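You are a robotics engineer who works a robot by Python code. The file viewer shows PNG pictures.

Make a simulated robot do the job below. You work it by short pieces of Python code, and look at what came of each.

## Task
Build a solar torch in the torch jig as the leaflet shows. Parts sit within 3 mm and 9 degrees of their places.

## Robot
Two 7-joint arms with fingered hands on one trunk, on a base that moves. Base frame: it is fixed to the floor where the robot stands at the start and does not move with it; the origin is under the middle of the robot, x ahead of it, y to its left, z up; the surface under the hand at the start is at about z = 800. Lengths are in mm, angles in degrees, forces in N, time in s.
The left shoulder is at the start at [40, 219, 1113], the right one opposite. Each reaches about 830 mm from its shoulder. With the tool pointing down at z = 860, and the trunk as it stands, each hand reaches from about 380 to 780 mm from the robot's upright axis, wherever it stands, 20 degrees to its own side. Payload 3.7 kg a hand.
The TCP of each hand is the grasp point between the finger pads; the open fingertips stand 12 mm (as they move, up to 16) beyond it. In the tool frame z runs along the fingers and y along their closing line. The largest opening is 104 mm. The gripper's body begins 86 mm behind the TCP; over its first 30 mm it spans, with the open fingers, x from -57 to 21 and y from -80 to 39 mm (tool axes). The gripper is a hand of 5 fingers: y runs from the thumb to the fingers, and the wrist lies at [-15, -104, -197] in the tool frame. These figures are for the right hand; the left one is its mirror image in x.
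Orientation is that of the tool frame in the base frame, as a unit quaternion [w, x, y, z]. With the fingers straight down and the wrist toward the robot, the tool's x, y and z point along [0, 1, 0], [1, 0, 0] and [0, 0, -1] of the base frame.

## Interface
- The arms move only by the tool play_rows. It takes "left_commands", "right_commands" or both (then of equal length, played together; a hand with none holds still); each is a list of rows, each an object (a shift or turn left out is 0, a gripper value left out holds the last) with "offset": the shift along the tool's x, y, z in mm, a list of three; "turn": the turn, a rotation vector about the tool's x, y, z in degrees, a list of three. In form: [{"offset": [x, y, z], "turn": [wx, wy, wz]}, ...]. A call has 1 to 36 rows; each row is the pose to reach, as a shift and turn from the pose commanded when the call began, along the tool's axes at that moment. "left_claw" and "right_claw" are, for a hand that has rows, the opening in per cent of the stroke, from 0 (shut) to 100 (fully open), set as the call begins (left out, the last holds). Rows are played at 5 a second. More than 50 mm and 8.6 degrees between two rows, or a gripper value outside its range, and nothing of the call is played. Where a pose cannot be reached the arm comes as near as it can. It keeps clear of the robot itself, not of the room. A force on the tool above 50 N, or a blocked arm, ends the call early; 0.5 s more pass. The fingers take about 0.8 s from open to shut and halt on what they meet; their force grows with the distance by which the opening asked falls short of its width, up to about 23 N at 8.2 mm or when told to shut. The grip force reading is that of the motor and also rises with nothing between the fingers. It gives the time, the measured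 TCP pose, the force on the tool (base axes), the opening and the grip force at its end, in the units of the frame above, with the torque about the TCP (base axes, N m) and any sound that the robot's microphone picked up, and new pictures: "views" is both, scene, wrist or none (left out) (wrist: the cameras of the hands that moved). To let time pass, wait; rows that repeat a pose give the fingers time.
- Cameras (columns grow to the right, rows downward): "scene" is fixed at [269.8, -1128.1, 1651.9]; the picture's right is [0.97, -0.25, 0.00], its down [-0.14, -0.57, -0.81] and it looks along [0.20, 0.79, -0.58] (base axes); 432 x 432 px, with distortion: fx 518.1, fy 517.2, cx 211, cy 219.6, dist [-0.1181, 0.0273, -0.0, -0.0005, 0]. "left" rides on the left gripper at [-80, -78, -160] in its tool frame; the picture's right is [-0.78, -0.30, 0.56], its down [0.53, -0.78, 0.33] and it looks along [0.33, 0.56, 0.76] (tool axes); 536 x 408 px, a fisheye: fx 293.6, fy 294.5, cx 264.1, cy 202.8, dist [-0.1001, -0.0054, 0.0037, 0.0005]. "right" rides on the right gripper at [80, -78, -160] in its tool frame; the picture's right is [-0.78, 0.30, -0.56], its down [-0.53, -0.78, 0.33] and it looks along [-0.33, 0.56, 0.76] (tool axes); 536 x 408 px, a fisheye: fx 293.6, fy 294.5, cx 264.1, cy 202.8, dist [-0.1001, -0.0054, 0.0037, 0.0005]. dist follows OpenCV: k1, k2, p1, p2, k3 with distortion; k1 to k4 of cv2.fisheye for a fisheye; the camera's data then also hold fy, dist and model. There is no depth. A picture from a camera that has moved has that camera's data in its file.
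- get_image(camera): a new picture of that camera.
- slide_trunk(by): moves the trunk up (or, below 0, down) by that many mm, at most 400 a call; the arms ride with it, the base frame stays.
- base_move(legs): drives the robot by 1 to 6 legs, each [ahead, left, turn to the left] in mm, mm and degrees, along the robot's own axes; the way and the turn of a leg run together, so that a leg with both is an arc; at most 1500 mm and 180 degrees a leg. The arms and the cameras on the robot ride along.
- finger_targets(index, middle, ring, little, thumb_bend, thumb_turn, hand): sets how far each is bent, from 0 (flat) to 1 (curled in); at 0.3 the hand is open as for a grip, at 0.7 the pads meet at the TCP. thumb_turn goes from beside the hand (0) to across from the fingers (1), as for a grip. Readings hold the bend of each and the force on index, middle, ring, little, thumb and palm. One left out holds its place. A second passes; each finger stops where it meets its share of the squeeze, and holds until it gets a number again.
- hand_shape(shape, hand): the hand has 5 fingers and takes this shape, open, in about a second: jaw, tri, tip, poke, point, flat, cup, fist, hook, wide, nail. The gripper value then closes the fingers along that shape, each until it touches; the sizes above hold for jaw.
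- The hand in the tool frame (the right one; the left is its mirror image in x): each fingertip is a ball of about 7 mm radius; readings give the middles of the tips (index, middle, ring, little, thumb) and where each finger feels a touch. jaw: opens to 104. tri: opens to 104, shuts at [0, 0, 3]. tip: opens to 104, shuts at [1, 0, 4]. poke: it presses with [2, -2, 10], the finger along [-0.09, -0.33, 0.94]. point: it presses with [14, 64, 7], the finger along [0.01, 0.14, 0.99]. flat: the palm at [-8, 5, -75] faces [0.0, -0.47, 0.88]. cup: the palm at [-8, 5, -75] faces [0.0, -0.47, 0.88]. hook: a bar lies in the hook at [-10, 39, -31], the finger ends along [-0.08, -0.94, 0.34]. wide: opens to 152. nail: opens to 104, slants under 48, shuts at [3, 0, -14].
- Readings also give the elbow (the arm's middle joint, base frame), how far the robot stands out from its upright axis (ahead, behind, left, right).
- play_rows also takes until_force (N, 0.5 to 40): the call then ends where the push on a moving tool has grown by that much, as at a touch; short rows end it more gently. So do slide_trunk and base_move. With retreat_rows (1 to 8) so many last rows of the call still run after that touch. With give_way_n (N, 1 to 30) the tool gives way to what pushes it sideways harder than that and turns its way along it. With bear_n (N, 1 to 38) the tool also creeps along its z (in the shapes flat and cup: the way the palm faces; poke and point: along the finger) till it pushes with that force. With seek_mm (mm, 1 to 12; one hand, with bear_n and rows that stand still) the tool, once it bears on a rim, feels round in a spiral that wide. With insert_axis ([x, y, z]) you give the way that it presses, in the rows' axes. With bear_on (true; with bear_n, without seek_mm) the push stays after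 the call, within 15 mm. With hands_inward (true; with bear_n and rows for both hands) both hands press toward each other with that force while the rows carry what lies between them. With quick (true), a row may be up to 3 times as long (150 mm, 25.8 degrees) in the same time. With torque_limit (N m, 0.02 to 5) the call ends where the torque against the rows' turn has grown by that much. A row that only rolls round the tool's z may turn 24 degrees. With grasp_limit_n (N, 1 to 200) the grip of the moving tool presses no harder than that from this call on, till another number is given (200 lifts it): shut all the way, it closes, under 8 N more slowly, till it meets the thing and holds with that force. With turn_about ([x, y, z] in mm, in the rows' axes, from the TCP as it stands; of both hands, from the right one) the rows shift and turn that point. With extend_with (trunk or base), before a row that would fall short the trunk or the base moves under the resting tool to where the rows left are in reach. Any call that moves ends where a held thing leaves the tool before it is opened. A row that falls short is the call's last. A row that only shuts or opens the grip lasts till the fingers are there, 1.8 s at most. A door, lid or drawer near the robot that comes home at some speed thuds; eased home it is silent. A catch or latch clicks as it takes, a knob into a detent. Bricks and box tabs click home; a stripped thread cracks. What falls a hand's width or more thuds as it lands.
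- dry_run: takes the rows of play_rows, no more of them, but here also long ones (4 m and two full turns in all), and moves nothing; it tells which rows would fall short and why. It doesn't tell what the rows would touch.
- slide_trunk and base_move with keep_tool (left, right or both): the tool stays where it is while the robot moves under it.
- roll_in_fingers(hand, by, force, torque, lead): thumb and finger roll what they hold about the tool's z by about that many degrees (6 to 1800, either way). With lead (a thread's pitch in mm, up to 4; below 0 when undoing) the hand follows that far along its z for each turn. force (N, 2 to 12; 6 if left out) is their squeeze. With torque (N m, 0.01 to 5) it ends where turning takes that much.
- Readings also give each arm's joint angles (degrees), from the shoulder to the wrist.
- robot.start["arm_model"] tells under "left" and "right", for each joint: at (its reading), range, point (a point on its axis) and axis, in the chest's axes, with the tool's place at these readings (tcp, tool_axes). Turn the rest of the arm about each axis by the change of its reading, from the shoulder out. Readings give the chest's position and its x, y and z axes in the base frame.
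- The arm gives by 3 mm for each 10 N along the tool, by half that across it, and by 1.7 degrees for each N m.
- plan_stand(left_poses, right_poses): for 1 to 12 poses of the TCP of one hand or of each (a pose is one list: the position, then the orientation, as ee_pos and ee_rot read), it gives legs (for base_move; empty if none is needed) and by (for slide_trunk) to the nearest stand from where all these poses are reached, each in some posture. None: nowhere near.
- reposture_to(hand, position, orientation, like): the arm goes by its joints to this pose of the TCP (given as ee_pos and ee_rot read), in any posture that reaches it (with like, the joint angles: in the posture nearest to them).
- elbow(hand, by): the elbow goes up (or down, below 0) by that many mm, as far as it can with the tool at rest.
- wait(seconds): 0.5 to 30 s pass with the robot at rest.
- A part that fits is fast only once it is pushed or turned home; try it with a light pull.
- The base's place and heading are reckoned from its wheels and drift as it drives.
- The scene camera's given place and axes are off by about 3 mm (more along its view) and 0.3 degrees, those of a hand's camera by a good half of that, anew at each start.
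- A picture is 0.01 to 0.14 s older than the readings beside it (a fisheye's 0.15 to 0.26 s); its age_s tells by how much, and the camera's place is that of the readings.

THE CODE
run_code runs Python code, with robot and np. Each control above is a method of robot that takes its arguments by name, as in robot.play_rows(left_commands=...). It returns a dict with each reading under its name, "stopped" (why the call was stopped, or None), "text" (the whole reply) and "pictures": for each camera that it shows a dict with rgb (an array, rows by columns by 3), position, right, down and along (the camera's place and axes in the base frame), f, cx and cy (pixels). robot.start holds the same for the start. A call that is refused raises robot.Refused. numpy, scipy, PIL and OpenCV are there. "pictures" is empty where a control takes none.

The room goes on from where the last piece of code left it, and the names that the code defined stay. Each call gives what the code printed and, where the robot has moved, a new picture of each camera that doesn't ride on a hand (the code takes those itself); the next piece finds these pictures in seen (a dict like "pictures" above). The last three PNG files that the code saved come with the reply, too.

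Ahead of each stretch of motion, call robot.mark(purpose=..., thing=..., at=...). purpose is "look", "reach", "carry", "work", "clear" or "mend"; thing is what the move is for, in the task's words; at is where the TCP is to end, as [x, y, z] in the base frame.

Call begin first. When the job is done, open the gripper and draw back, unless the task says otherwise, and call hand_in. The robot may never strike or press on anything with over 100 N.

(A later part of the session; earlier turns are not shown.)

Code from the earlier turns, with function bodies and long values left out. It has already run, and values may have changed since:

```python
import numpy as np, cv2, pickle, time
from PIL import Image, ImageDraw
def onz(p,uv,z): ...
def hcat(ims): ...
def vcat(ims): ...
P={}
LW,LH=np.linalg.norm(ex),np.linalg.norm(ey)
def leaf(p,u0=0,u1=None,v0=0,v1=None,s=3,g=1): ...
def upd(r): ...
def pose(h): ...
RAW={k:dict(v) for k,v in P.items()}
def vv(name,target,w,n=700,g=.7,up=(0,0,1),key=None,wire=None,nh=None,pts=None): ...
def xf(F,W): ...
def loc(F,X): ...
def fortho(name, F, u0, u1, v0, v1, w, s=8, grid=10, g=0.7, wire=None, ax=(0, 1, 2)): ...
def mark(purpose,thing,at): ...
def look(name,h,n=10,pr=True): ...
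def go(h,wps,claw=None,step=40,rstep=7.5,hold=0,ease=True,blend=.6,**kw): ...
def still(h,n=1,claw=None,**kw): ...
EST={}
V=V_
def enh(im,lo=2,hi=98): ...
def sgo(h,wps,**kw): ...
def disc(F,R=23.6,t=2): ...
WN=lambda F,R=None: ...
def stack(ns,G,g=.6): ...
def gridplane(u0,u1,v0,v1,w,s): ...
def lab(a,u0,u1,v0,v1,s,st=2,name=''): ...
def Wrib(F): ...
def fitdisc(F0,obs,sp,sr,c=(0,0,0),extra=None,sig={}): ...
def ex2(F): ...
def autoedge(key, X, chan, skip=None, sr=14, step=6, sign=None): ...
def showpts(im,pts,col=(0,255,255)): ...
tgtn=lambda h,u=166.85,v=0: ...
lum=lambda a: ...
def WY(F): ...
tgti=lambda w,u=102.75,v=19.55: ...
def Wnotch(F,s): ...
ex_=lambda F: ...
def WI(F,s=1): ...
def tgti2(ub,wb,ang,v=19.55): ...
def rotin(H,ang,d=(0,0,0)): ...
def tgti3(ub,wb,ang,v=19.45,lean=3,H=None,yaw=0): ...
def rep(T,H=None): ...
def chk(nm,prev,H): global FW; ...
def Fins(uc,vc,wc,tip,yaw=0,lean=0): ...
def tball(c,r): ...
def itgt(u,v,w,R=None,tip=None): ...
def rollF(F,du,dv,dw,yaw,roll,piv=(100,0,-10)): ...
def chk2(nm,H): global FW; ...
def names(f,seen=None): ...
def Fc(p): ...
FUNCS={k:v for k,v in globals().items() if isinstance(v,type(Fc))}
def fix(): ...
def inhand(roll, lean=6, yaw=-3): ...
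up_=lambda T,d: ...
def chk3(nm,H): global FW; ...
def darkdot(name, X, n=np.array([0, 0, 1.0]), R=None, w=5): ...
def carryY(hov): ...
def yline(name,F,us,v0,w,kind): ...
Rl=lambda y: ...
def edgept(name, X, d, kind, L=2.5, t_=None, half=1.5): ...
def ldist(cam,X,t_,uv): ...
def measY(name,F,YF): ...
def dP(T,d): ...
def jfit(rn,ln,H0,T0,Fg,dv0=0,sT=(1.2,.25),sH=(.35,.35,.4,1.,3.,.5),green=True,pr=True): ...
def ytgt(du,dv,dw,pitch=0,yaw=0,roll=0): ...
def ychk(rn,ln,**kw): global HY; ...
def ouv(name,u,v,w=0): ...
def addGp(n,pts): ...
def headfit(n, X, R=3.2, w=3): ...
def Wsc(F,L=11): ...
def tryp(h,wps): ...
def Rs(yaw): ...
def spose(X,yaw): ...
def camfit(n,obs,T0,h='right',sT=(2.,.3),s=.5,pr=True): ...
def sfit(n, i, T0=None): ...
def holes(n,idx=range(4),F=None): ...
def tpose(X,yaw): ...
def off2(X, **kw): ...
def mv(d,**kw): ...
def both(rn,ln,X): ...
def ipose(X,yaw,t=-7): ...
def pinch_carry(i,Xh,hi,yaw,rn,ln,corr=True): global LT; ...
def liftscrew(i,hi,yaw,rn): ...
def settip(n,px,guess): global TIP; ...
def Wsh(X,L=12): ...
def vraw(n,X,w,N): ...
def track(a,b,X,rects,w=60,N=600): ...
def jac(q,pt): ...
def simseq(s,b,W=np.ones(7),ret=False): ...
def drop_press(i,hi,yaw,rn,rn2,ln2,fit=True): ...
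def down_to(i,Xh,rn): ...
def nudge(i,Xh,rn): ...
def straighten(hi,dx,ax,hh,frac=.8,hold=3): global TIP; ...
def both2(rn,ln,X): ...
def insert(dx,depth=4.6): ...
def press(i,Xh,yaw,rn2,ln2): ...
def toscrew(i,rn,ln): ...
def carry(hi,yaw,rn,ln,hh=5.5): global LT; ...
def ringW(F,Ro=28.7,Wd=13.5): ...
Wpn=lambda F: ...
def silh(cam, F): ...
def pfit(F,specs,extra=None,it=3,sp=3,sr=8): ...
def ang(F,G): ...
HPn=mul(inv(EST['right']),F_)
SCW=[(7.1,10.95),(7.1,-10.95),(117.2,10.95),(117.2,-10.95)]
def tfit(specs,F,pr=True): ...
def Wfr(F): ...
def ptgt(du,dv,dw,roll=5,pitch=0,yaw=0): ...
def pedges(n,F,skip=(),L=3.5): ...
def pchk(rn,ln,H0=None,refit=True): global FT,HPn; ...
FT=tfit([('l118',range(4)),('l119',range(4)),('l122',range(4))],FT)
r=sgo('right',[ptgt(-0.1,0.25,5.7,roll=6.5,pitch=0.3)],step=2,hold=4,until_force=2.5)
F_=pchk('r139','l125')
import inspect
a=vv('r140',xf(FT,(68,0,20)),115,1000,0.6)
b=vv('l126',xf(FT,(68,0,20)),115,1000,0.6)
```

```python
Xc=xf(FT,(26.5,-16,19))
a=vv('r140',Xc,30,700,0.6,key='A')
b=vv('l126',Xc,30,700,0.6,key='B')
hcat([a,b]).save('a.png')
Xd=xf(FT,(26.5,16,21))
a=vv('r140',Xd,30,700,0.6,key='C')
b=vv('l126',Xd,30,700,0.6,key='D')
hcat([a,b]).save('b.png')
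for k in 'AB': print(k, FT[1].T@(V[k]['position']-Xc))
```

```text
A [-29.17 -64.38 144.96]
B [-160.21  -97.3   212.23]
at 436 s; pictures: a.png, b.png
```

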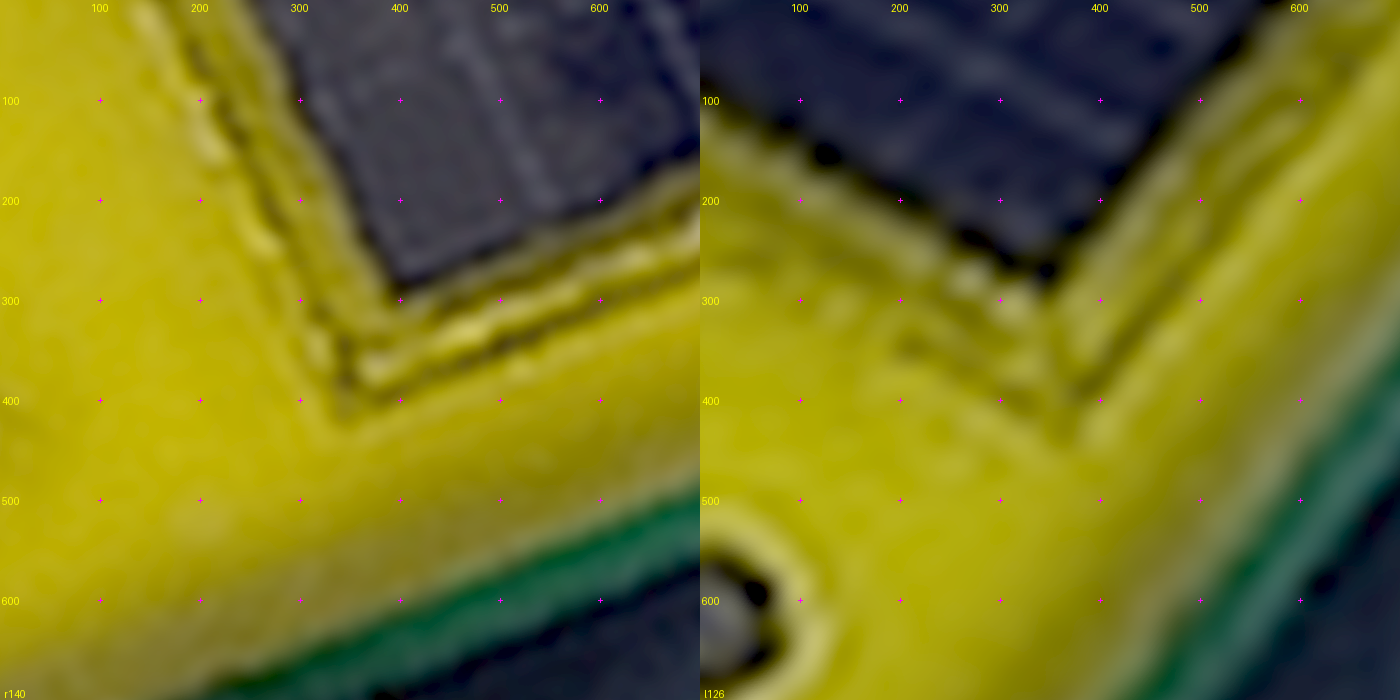

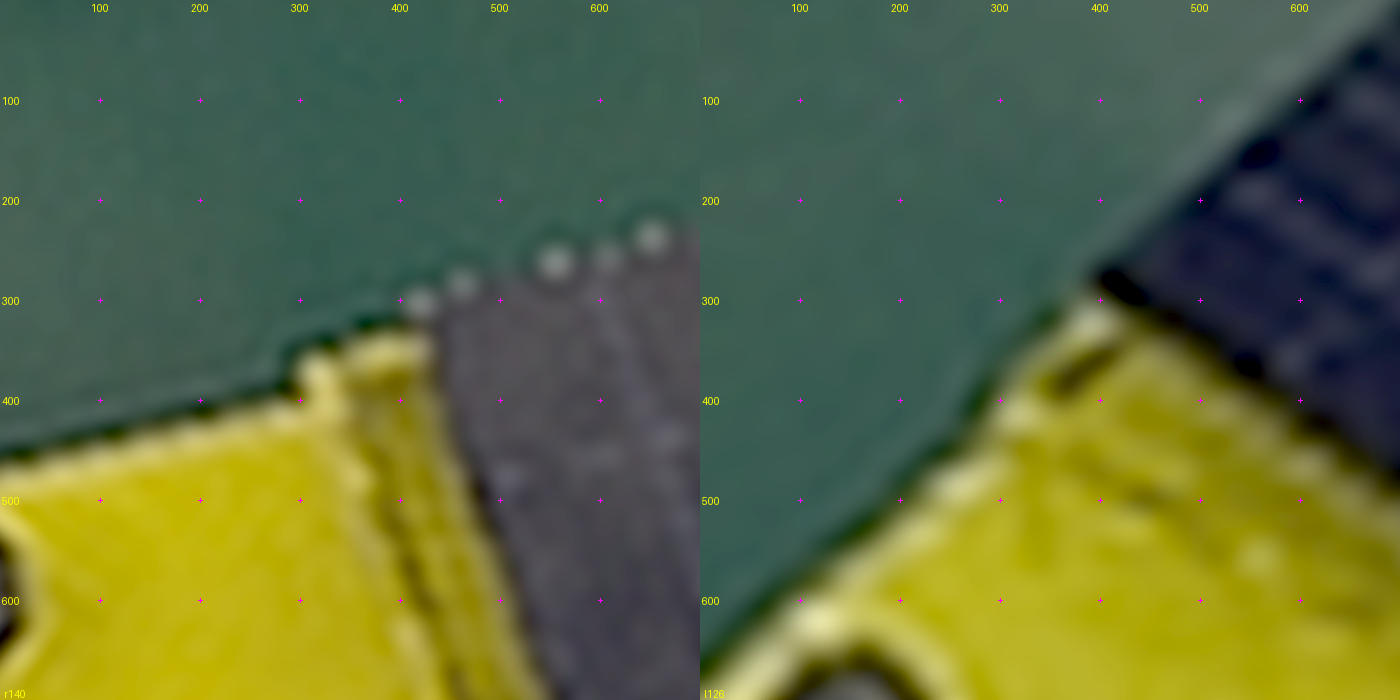

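```python
x=off2(Xc,A=((398,305),(351,404)),B=((350,298),(364,424)))
print(FT[1].T@x)
# absolute triangulation
def ray(k,px): 
    c=V[k]; d=c['along']+(px[0]-c['cx'])/c['f']*np.array(c['right'])+(px[1]-c['cy'])/c['f']*np.array(c['down']); return np.array(c['position']),d/np.linalg.norm(d)
def tri2(**kw):
    A=np.zeros((3,3));b=np.zeros(3)
    for k,px in kw.items():
        o,d=ray(k,px); M=np.eye(3)-np.outer(d,d); A+=M; b+=M@o
    return np.linalg.solve(A,b)
print('frame foot',np.round(loc(FT,tri2(A=(351,404),B=(364,424))),2))
print('panel corner',np.round(loc(FT,tri2(A=(398,305),B=(350,298))),2))
print('far tail corner',np.round(loc(FT,tri2(C=(415,300),D=(395,275))),2))
for k,px in (('A',(351,404)),('B',(364,424))):
    o,d=ray(k,px); z=xf(FT,(0,0,16.8))[2]; print(k,np.round(loc(FT,o+d*(z-o[2])/d[2]),2))
```

```text
tip-hole base [ 2.76 -2.67  3.52] uvw [3.14 2.2  3.52] res px [-3.1 -7.2  6.2  4.7] sd [0.21 0.16 0.37]
[3.09 2.27 3.52]
frame foot [ 26.29 -16.75  14.89]
panel corner [ 29.42 -14.44  18.43]
far tail corner [29.39 15.9  23.44]
A [ 25.92 -17.44  16.8 ]
B [ 24.84 -17.73  16.8 ]
at 436 s; pictures: none, as the robot has not moved
```

```python
Xe=xf(FT,(110,-12,20))
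a=vv('r140',Xe,40,700,0.6,key='E',wire=Wfr(FT))
b=vv('l126',Xe,40,700,0.6,key='F',wire=Wfr(FT))
a2=vv('r140',Xe,40,700,0.6,key='E')
b2=vv('l126',Xe,40,700,0.6,key='F')
vcat([hcat([a,b]),hcat([a2,b2])]).save('a.png')
# ortho views on the plane of the frame's foot
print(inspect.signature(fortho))
```

```text
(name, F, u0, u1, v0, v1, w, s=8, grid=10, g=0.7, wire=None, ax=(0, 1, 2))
at 436 s; pictures: a.png
```

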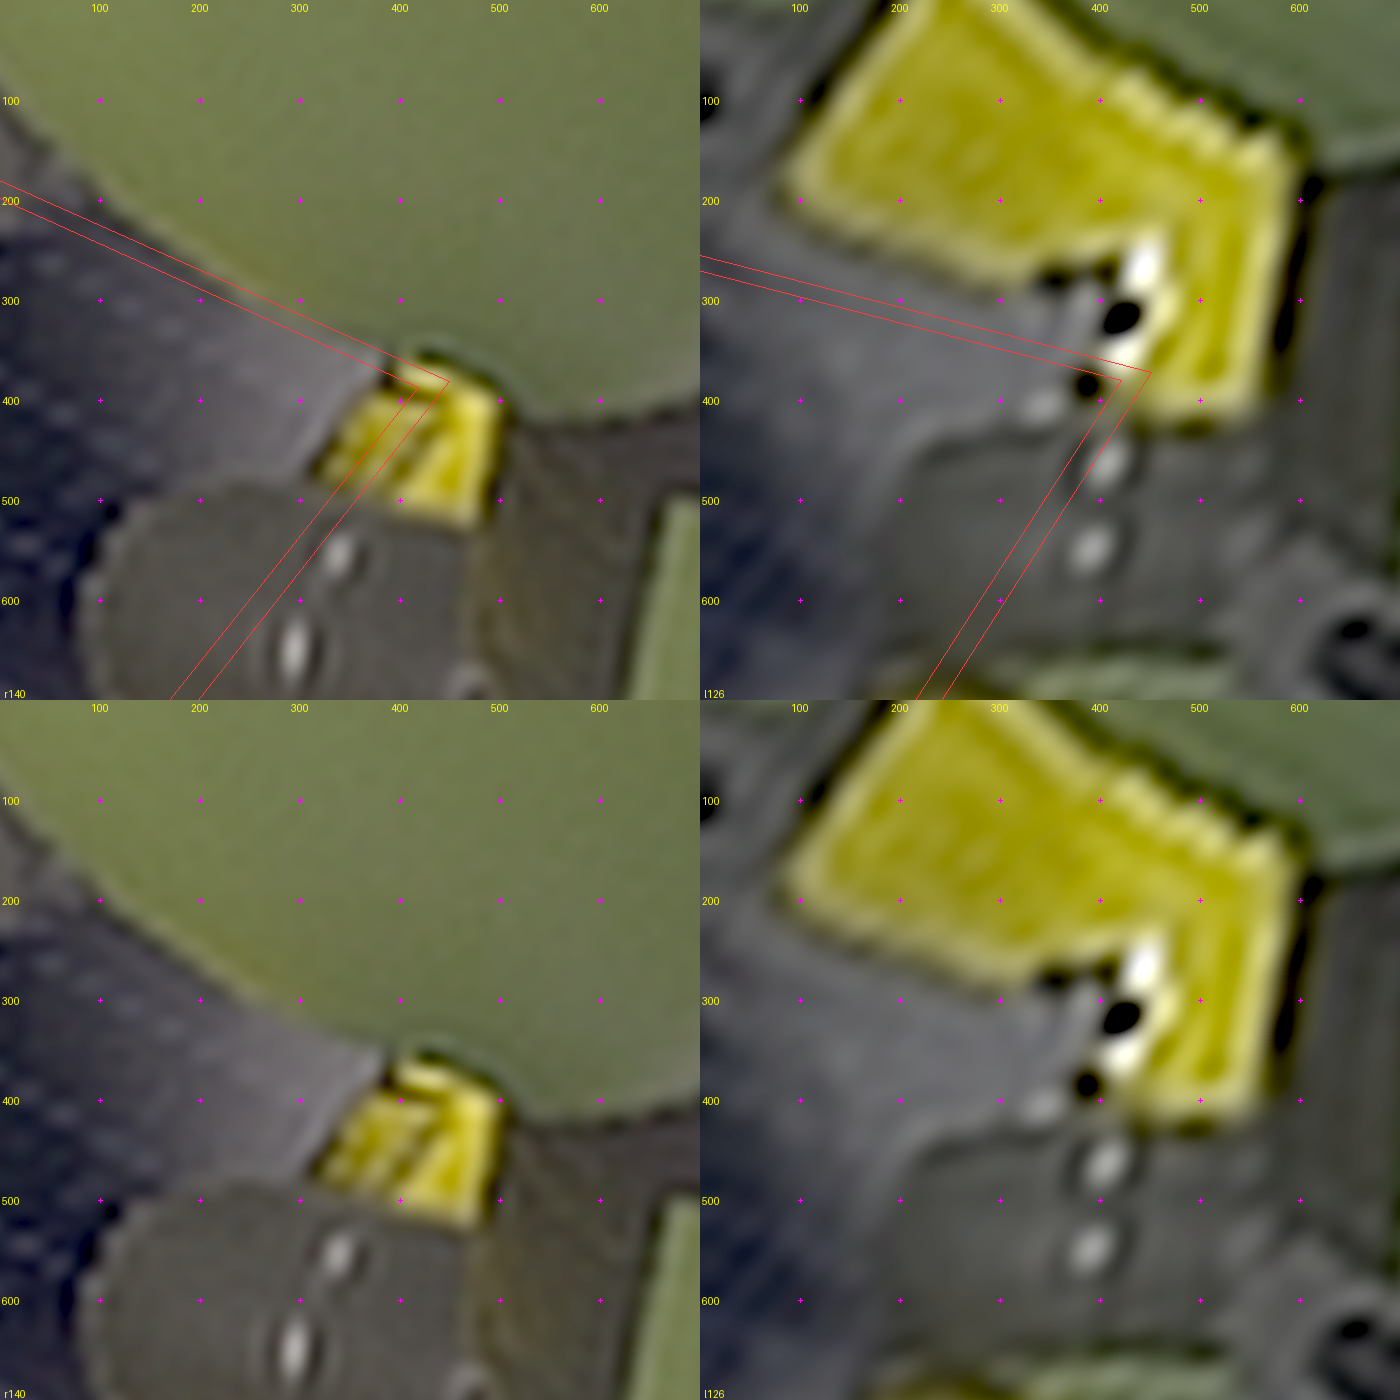

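```python
a=fortho('r140',FT,15,120,-26,26,18.5,s=12,g=0.6)
b=fortho('l126',FT,15,120,-26,26,18.5,s=12,g=0.6)
vcat([a,b]).save('a.png')
```

```text
at 436 s; pictures: a.png
```

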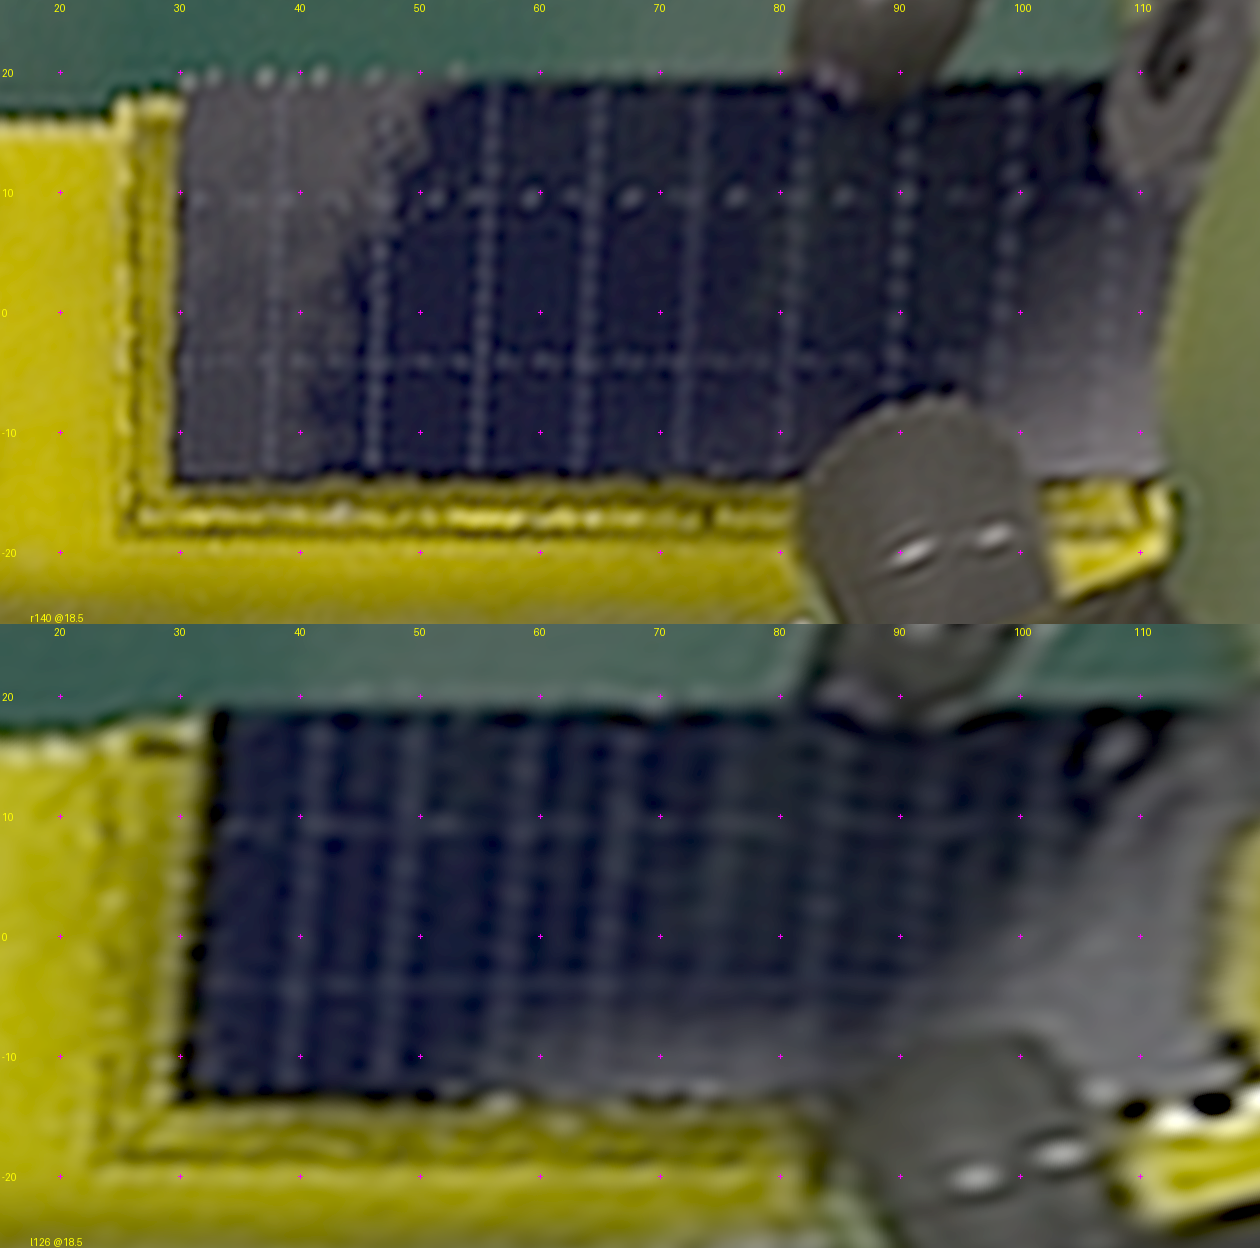

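```python
T=EST['right']
d=FT[1]@np.array((-0.9,0,-1.3))
mark('carry','solar panel',T[0]+d)
r=mv(d,step=1.0,hold=3,until_force=1.2)
look('r141','right'); look('l127','left')
def anch(n):
    d=[]
    for i in (0,1):
        X=xf(FT,(*SCW[i],17.9)); uv,sc=headfit(n,X,w=2.5); d.append(onz(P[n],uv,X[2])-X)
    print(n,'screws off',np.round(np.array(d)@FT[1],2).tolist())
    d=np.mean(d,0); P[n]=dict(P[n]); P[n]['position']=P[n]['position']-d
anch('r141'); anch('l127')
a=fortho('r141',FT,15,120,-26,26,18.5,s=12,g=0.6)
b=fortho('l127',FT,15,120,-26,26,18.5,s=12,g=0.6)
vcat([a,b]).save('a.png')
print(r['text'])
```

```text
[437.4] stop=stopped in row 3 (right hand): the force on the tool changed by as much as was asked; the commanded pose now lies on the row's line, as far along as the tool got pos=[457.0, -178.1, 854.2] F=[0.3, 0.6, 0.8] T=[0.0, 0.01, 0.01] gap=24.8 gf=4.6 ff=[6.5, 0.1, 0.0, 0.0, 11.9, 0.0]
    right joints allow a turn about the tool's z of: [310.0, -40.0] | stopped in row 3 (right hand): the force on the tool changed by as much as was asked; the commanded pose now lies on the row's line, as far along as the tool got
Traceback (most recent call last):
  File "code388", line 5, in <module>
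    look('r141','right'); look('l127','left')
    ~~~~^^^^^^^^^^^^^^^^
  File "code30", line 13, in addview
    rn,ruv=t['ob'][0]; ref=P[rn]; Xr=onplane(ref,ruv,t['X'],np.cross(a,b))
                                     ~~~~~~~^^^^^^^^^^^^^^^^^^^^^^^^^^^^^^
  File "code385", line 5, in ray
    c=V[k]; d=c['along']+(px[0]-c['cx'])/c['f']*np.array(c['right'])+(px[1]-c['cy'])/c['f']*np.array(c['down']); return np.array(c['position']),d/np.linalg.norm(d)
      ~^^^
TypeError: unhashable type: 'dict'
at 437 s; pictures: scene
```

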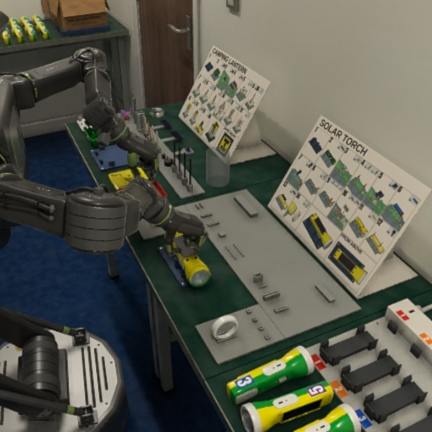

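```python
vray=ray
fix()
print(ray is vray)
def tri2(**kw):
    A=np.zeros((3,3));b=np.zeros(3)
    for k,px in kw.items():
        o,d=vray(k,px); M=np.eye(3)-np.outer(d,d); A+=M; b+=M@o
    return np.linalg.solve(A,b)
print(r['text'])
```

```text
restored fn
True
time_s: 437.4
left_ee_pos: [398.4, 85.6, 913.7]
left_ee_rot: [-0.002, 0.767, 0.642, 0.0]
left_force: [-0.1, 0.3, -0.4]
left_wrist_torque: [-0.02, 0.03, -0.01]
left_finger_gap: 8.7
left_grasp_force: 0.0
left_shape: tip
left_bend: [0.66, 0.93, 0.95, 0.96, 0.66, 1.0]
left_finger forces: [0.0, 0.0, 0.0, 0.0, 0.1, 0.0]
left_fingertips: [[-1.2, 10.6, 4.3], [8.5, -3.5, -47.2], [24.9, -6.6, -55.3], [36.2, -7.6, -62.2], [-0.3, -11.3, 3.0]]
left_joint angles: [91.3, 40.6, -96.9, 133.9, -130.6, 82.0, -92.4]
left_elbow: [291.7, 412.2, 1140.2]
right_ee_pos: [457.0, -178.1, 854.2]
right_ee_rot: [0.034, 0.635, 0.771, -0.02]
right_force: [0.3, 0.6, 0.8]
right_wrist_torque: [0.0, 0.01, 0.01]
right_finger_gap: 24.8
right_grasp_force: 4.6
right_shape: nail
right_bend: [0.71, 1.0, 1.0, 1.0, 0.5, 1.0]
right_finger forces: [6.5, 0.1, 0.0, 0.0, 11.9, 0.0]
right_fingertips: [[1.8, 19.3, -14.1], [-9.0, -3.2, -56.4], [-24.8, -4.7, -64.4], [-37.3, -6.1, -69.0], [2.3, -20.9, -15.1]]
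right_touch: [[3.0, 14.6, -12.1], -, -, -, [2.0, -15.7, -9.3]]
right_joint angles: [103.1, 49.2, -123.5, 124.1, -138.7, 58.1, -98.0]
right_elbow: [256.5, -446.6, 1174.1]
right joints allow a turn about the tool's z of: [310.0, -40.0]
trunk travel left (down, up): [-372.0, 99.0]
robot x, y, heading: [1.2, -1.1, 0.3]
stands out: [516.0, 361.0, 475.0, 523.0]
chest position: [1.6, 0.2, 1134.8]
chest axes: [[1.0, 0.0, -0.0018], [0.0, 1.0, 0.0003], [0.0018, -0.0003, 1.0]]
stopped in row 3 (right hand): the force on the tool changed by as much as was asked; the commanded pose now lies on the row's line, as far along as the tool got
at 437 s; pictures: none, as the robot has not moved
```

```python
ray=FUNCS['ray']
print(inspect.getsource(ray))
look('r141','right'); look('l127','left')
def anch(n):
    d=[]
    for i in (0,1):
        X=xf(FT,(*SCW[i],17.9)); uv,sc=headfit(n,X,w=2.5); d.append(onz(P[n],uv,X[2])-X)
    print(n,'screws off',np.round(np.array(d)@FT[1],2).tolist())
    d=np.mean(d,0); P[n]=dict(P[n]); P[n]['position']=P[n]['position']-d
anch('r141'); anch('l127')
a=fortho('r141',FT,15,120,-26,26,18.5,s=12,g=0.6)
b=fortho('l127',FT,15,120,-26,26,18.5,s=12,g=0.6)
vcat([a,b]).save('a.png')
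```

```text
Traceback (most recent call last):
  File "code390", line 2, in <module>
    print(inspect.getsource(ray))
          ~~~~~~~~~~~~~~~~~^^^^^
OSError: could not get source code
at 437 s; pictures: none, as the robot has not moved
```

```python
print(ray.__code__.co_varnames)
look('r141','right'); look('l127','left')
def anch(n):
    d=[]
    for i in (0,1):
        X=xf(FT,(*SCW[i],17.9)); uv,sc=headfit(n,X,w=2.5); d.append(onz(P[n],uv,X[2])-X)
    print(n,'screws off',np.round(np.array(d)@FT[1],2).tolist())
    d=np.mean(d,0); P[n]=dict(P[n]); P[n]['position']=P[n]['position']-d
anch('r141'); anch('l127')
a=fortho('r141',FT,15,120,-26,26,18.5,s=12,g=0.6)
b=fortho('l127',FT,15,120,-26,26,18.5,s=12,g=0.6)
vcat([a,b]).save('a.png')
```

```text
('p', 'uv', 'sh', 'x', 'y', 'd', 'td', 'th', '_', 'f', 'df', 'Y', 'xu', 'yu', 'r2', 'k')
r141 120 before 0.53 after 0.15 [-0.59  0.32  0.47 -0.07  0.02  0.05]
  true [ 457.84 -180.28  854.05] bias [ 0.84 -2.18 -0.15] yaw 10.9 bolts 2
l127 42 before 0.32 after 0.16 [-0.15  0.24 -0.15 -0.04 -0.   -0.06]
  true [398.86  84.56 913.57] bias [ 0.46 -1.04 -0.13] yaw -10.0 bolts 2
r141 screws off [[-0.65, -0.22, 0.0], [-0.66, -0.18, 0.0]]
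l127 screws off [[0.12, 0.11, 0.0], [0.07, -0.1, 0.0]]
at 437 s; pictures: a.png
```

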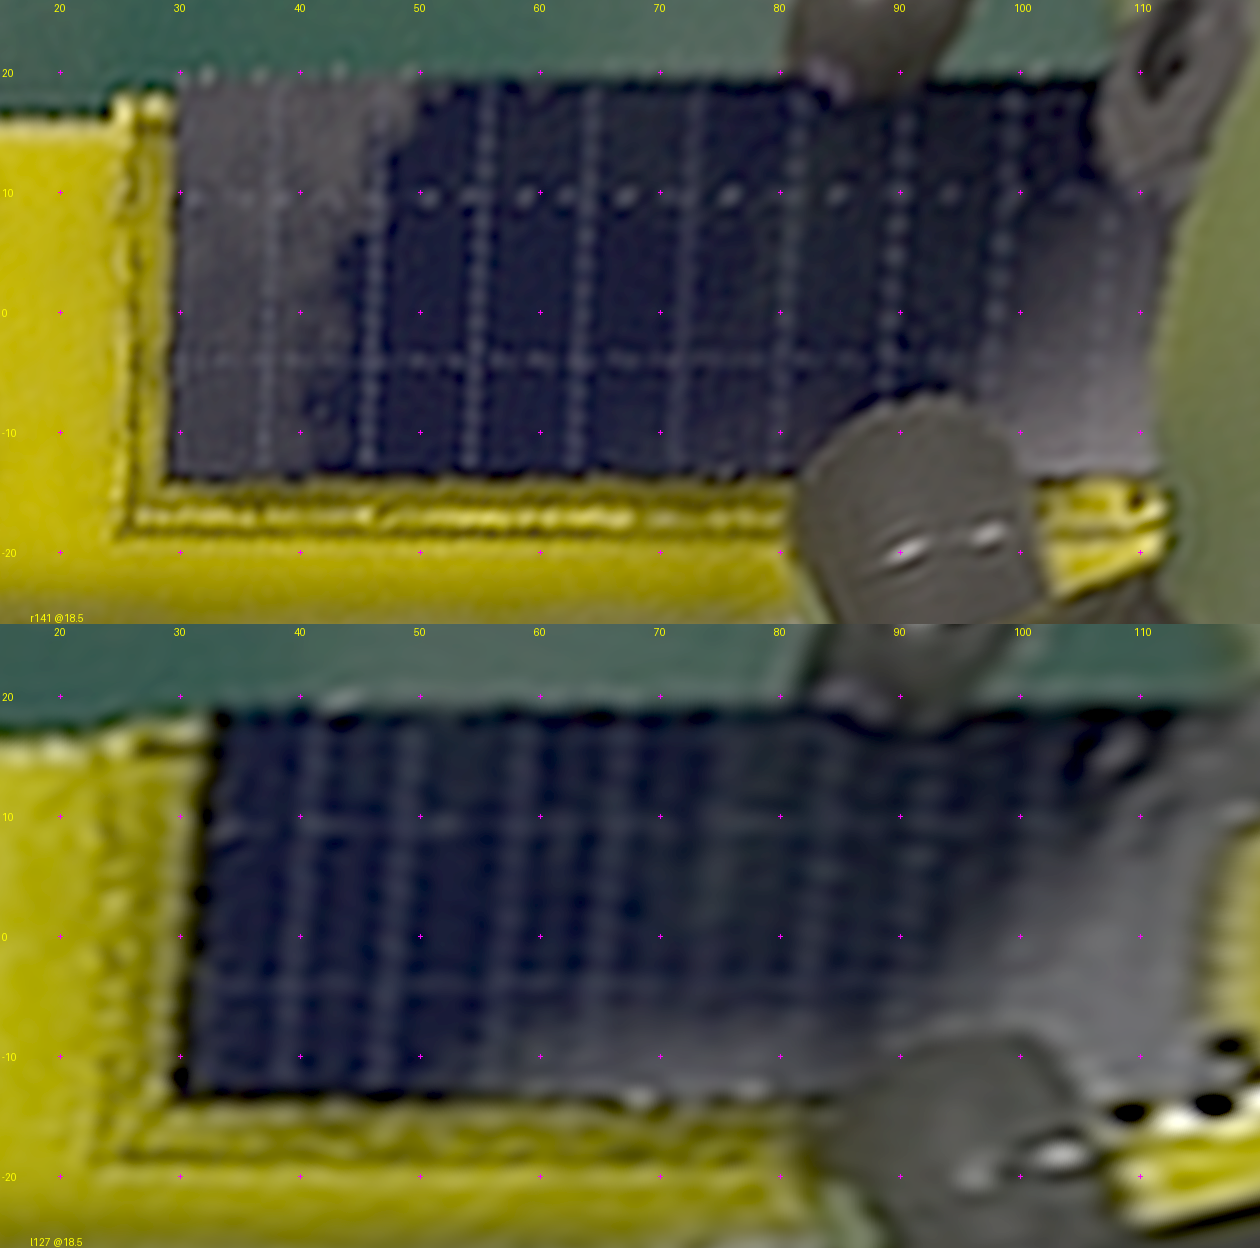

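```python
T=EST['right']
d=FT[1]@np.array((-0.7,0,0.2))
r=mv(d,step=1.0,hold=3)
look('r142','right'); anch('r142')
a=fortho('r142',FT,15,120,-26,26,18.5,s=12,g=0.6)
a.save('a.png')
```

```text
[438.2] stop=None pos=[457.1, -178.1, 854.2] F=[-0.4, 0.6, 1.4] T=[0.01, -0.02, -0.02] gap=24.8 gf=4.9 ff=[6.4, 0.0, 0.0, 0.0, 11.6, 0.0]
    right joints allow a turn about the tool's z of: [310.0, -40.0]
r142 122 before 0.60 after 0.14 [-1.12  0.11  0.4  -0.05  0.03 -0.01]
  true [ 457.74 -180.36  854.28] bias [ 0.64 -2.26  0.08] yaw 10.9 bolts 2
r142 screws off [[-0.64, -0.07, 0.0], [-0.66, -0.18, 0.0]]
at 438 s; pictures: scene, a.png
```

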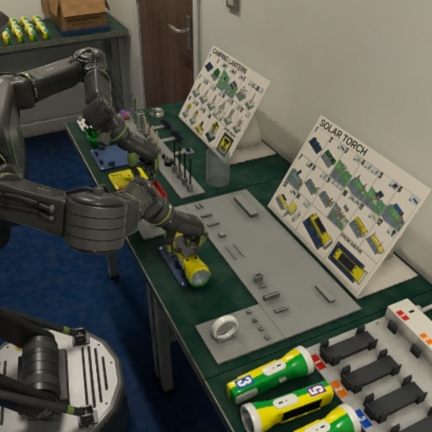

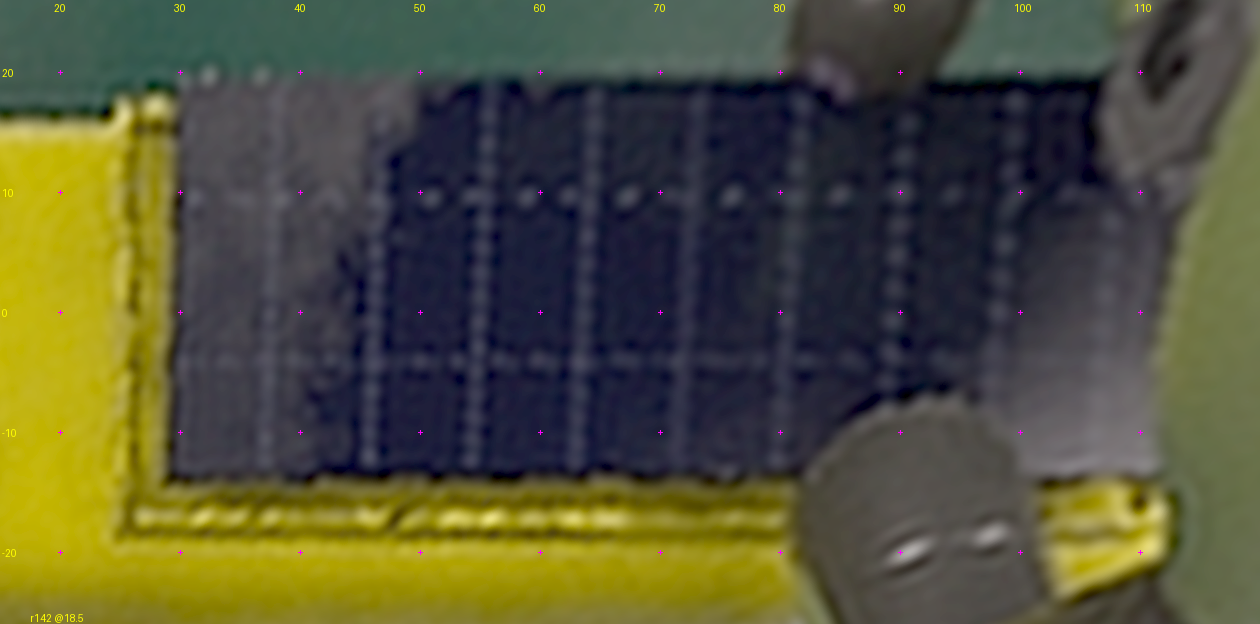

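```python
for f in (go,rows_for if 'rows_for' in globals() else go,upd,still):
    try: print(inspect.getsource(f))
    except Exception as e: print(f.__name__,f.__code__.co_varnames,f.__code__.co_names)
print(r['text'])
```

```text
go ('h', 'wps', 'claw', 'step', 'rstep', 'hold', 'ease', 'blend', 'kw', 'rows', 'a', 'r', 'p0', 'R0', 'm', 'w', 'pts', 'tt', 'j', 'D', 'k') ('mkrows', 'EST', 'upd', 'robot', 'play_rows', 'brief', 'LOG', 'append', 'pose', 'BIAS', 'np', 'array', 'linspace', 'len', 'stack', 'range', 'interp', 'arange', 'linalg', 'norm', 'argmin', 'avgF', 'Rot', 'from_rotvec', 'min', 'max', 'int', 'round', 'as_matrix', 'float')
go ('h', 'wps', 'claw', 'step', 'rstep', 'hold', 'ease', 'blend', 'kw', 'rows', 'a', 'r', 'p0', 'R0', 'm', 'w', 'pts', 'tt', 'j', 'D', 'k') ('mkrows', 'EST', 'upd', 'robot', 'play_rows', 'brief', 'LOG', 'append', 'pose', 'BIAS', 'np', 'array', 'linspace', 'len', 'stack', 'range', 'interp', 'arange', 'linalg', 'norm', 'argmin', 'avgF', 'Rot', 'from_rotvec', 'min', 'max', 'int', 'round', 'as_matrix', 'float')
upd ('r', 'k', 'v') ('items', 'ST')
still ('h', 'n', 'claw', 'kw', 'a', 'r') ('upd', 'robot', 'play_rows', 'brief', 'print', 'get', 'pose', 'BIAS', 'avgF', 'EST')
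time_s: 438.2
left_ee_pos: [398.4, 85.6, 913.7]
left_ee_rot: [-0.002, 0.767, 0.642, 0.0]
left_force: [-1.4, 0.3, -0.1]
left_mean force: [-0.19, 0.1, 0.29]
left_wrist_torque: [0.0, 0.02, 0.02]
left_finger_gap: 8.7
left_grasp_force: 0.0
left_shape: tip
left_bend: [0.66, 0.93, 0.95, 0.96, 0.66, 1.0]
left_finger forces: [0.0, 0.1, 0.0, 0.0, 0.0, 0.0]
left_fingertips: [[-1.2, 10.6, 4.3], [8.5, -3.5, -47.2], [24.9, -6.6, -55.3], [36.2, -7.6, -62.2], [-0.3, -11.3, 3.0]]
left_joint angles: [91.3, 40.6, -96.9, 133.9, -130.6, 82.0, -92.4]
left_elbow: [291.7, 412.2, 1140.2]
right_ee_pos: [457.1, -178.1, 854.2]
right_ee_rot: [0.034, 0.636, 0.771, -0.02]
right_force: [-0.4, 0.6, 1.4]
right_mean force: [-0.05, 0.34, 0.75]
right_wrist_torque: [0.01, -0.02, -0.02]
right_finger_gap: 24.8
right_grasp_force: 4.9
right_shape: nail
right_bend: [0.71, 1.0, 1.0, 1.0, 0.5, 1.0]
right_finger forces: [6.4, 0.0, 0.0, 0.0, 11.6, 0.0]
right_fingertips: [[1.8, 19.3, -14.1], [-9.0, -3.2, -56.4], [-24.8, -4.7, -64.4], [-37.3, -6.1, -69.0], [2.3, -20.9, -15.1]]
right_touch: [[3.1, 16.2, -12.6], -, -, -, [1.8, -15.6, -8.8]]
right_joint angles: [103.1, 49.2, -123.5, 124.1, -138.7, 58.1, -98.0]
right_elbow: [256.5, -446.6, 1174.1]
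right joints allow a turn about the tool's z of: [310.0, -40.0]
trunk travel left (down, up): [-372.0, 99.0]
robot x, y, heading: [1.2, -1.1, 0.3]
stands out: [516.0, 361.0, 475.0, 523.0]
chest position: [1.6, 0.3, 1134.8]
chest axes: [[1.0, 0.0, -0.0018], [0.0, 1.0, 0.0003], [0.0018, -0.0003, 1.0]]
at 438 s; pictures: none, as the robot has not moved
```

```python
d=FT[1]@np.array((-0.6,0,0.6))
r=mv(d,step=1.5,hold=3)
look('r143','right'); anch('r143')
a=fortho('r143',FT,15,120,-26,26,18.5,s=12,g=0.6)
a.save('a.png'); print(r['right_mean force'])
```

```text
[439.1] stop=None pos=[456.4, -177.7, 855.2] F=[-0.7, -0.2, 0.4] T=[0.04, -0.02, 0.0] gap=24.8 gf=5.3 ff=[6.5, 0.1, 0.1, 0.0, 11.8, 0.1]
    right joints allow a turn about the tool's z of: [310.0, -40.0]
r143 122 before 0.51 after 0.14 [-0.77  0.35  0.72 -0.03  0.03  0.04]
  true [ 457.95 -179.64  854.43] bias [ 1.55 -1.94 -0.77] yaw 10.9 bolts 2
r143 screws off [[-0.62, 0.08, 0.0], [-0.76, -0.01, 0.0]]
[-0.15, -0.48, 0.57]
at 439 s; pictures: scene, a.png
```

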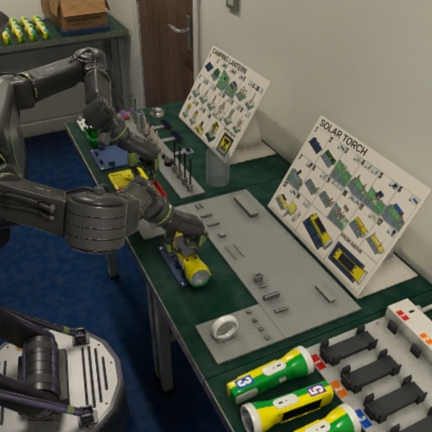

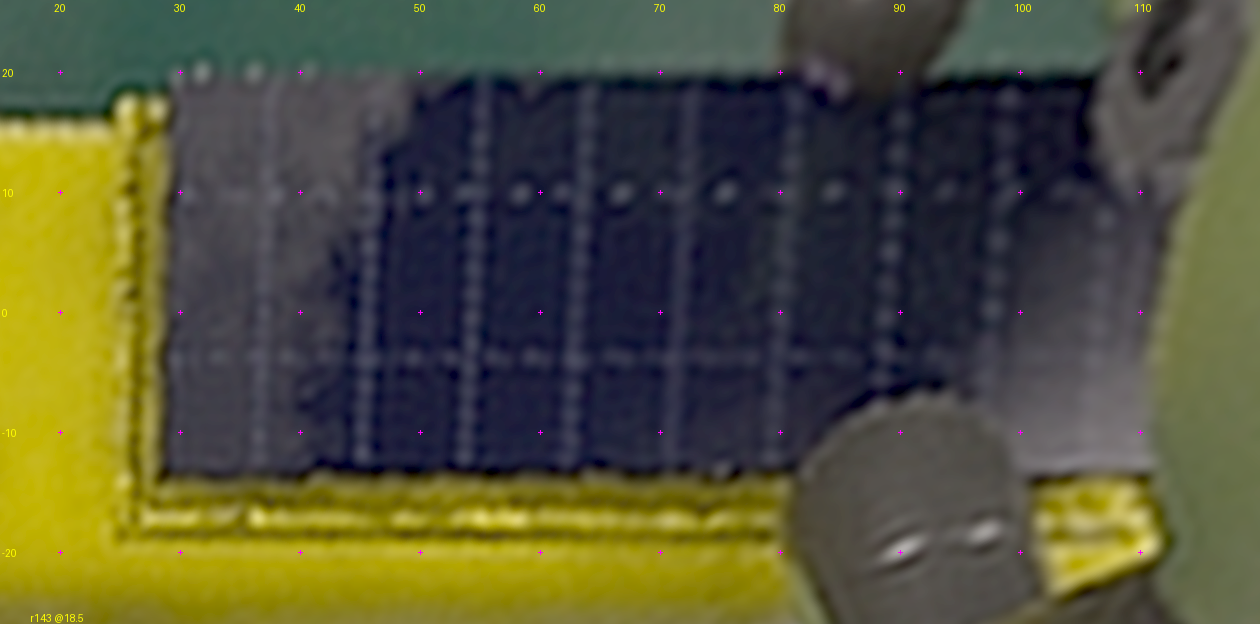

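```python
mark('clear','solar panel',EST['right'][0])
r=still('right',4,claw=38)
look('r144','right'); look('l128','left'); anch('r144'); anch('l128')
a=fortho('r144',FT,15,120,-26,26,18.5,s=12,g=0.6)
b=fortho('l128',FT,15,120,-26,26,18.5,s=12,g=0.6)
vcat([a,b]).save('a.png'); print(r['right_mean force'],r['right_fingertips'])
```

```text
[440.8] stop=None pos=[456.5, -177.6, 855.0] F=[0.6, -0.2, -0.7] T=[0.02, 0.02, 0.01] gap=40.1 gf=0.0 ff=[0.1, 0.0, 0.0, 0.0, 0.0, 0.0]
    right joints allow a turn about the tool's z of: [310.0, -40.0]
   tips [0.8, 26.8, -14.1] [1.7, -27.4, -14.8] touch None meanF [0.03, -0.11, 0.22]
r144 123 before 0.35 after 0.15 [-0.6   0.15  0.59 -0.03  0.03  0.01]
  true [ 457.95 -179.5   854.24] bias [ 1.45 -1.9  -0.76] yaw 10.9 bolts 2
l128 42 before 0.33 after 0.14 [-0.1   0.18 -0.14 -0.04  0.   -0.05]
  true [398.82  84.59 913.59] bias [ 0.42 -0.91 -0.11] yaw -10.1 bolts 2
r144 screws off [[-0.62, 0.08, 0.0], [-0.66, -0.17, 0.0]]
l128 screws off [[0.21, 0.02, 0.0], [-0.06, -0.2, 0.0]]
[0.03, -0.11, 0.22] [[0.8, 26.8, -14.1], [-9.4, -4.7, -46.8], [-24.7, -7.2, -54.8], [-36.2, -7.7, -61.8], [1.7, -27.4, -14.8]]
at 441 s; pictures: scene, a.png
```

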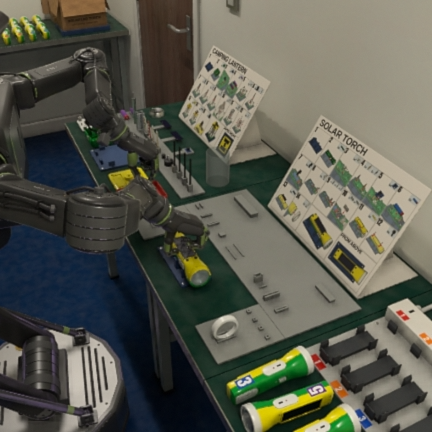

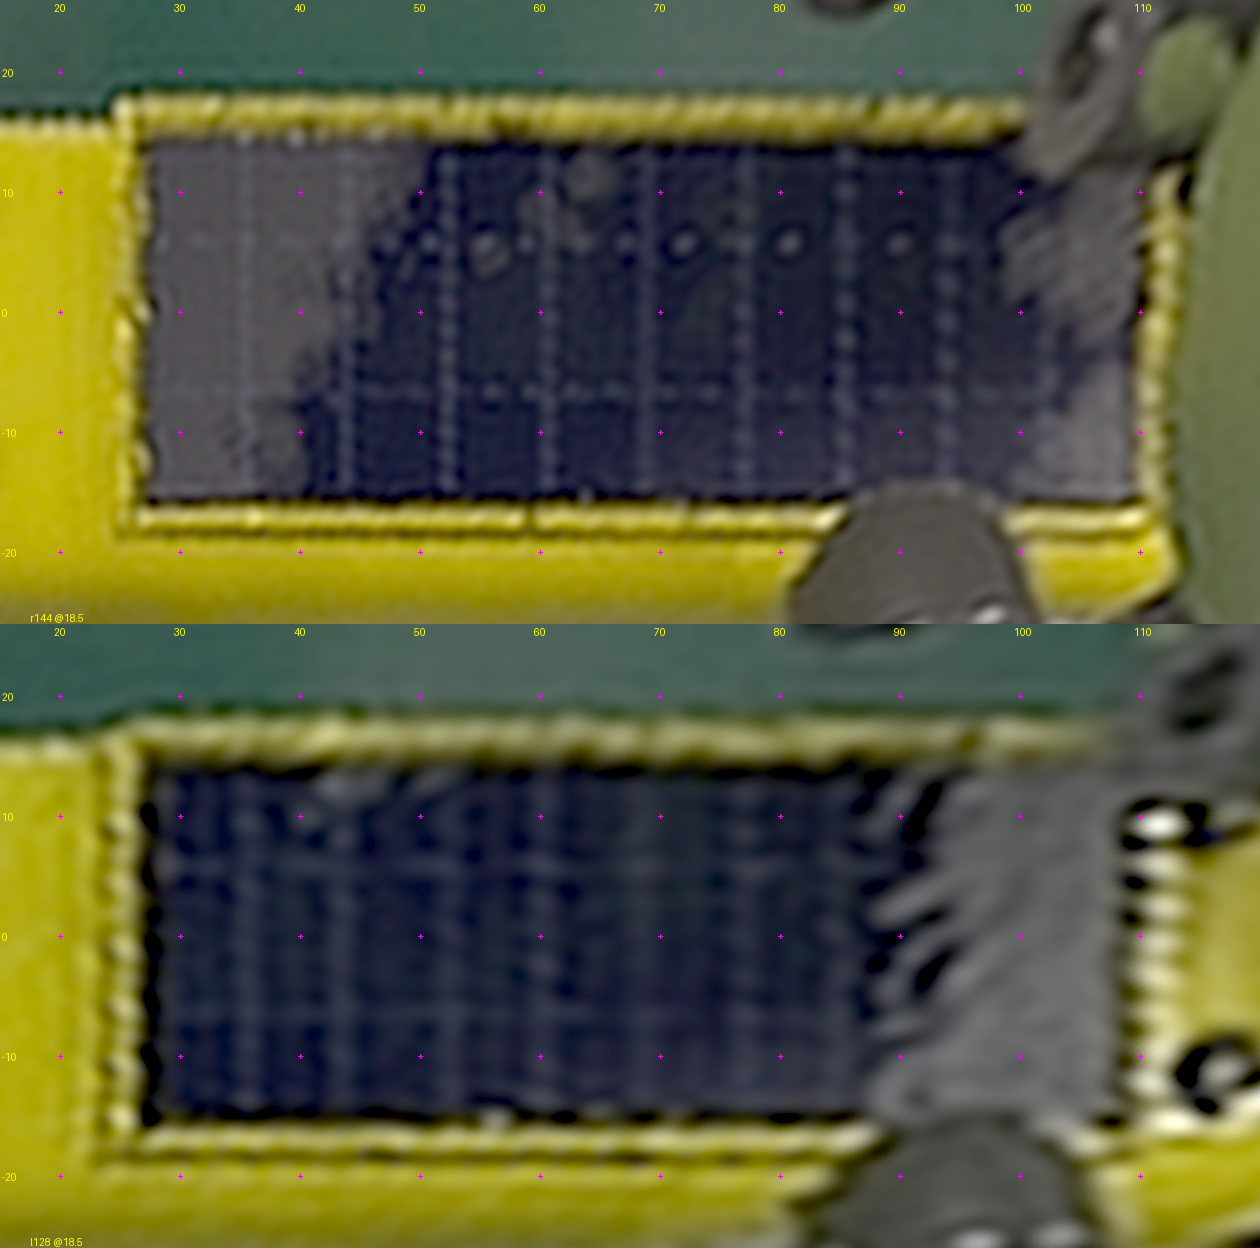

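```python
print(LW,LH)
ims=[np.array(leaf(P[n],s=4,g=1)).astype(float) for n in ['r136','r137','r138','r139','r140','r141','r142','r143','r144']]
Image.fromarray(np.mean(ims,0).astype(np.uint8)).save('a.png')
leaf(P['r133'],s=4).save('b.png')
```

```text
411.95964432057104 296.77626286800387
at 441 s; pictures: a.png, b.png
```

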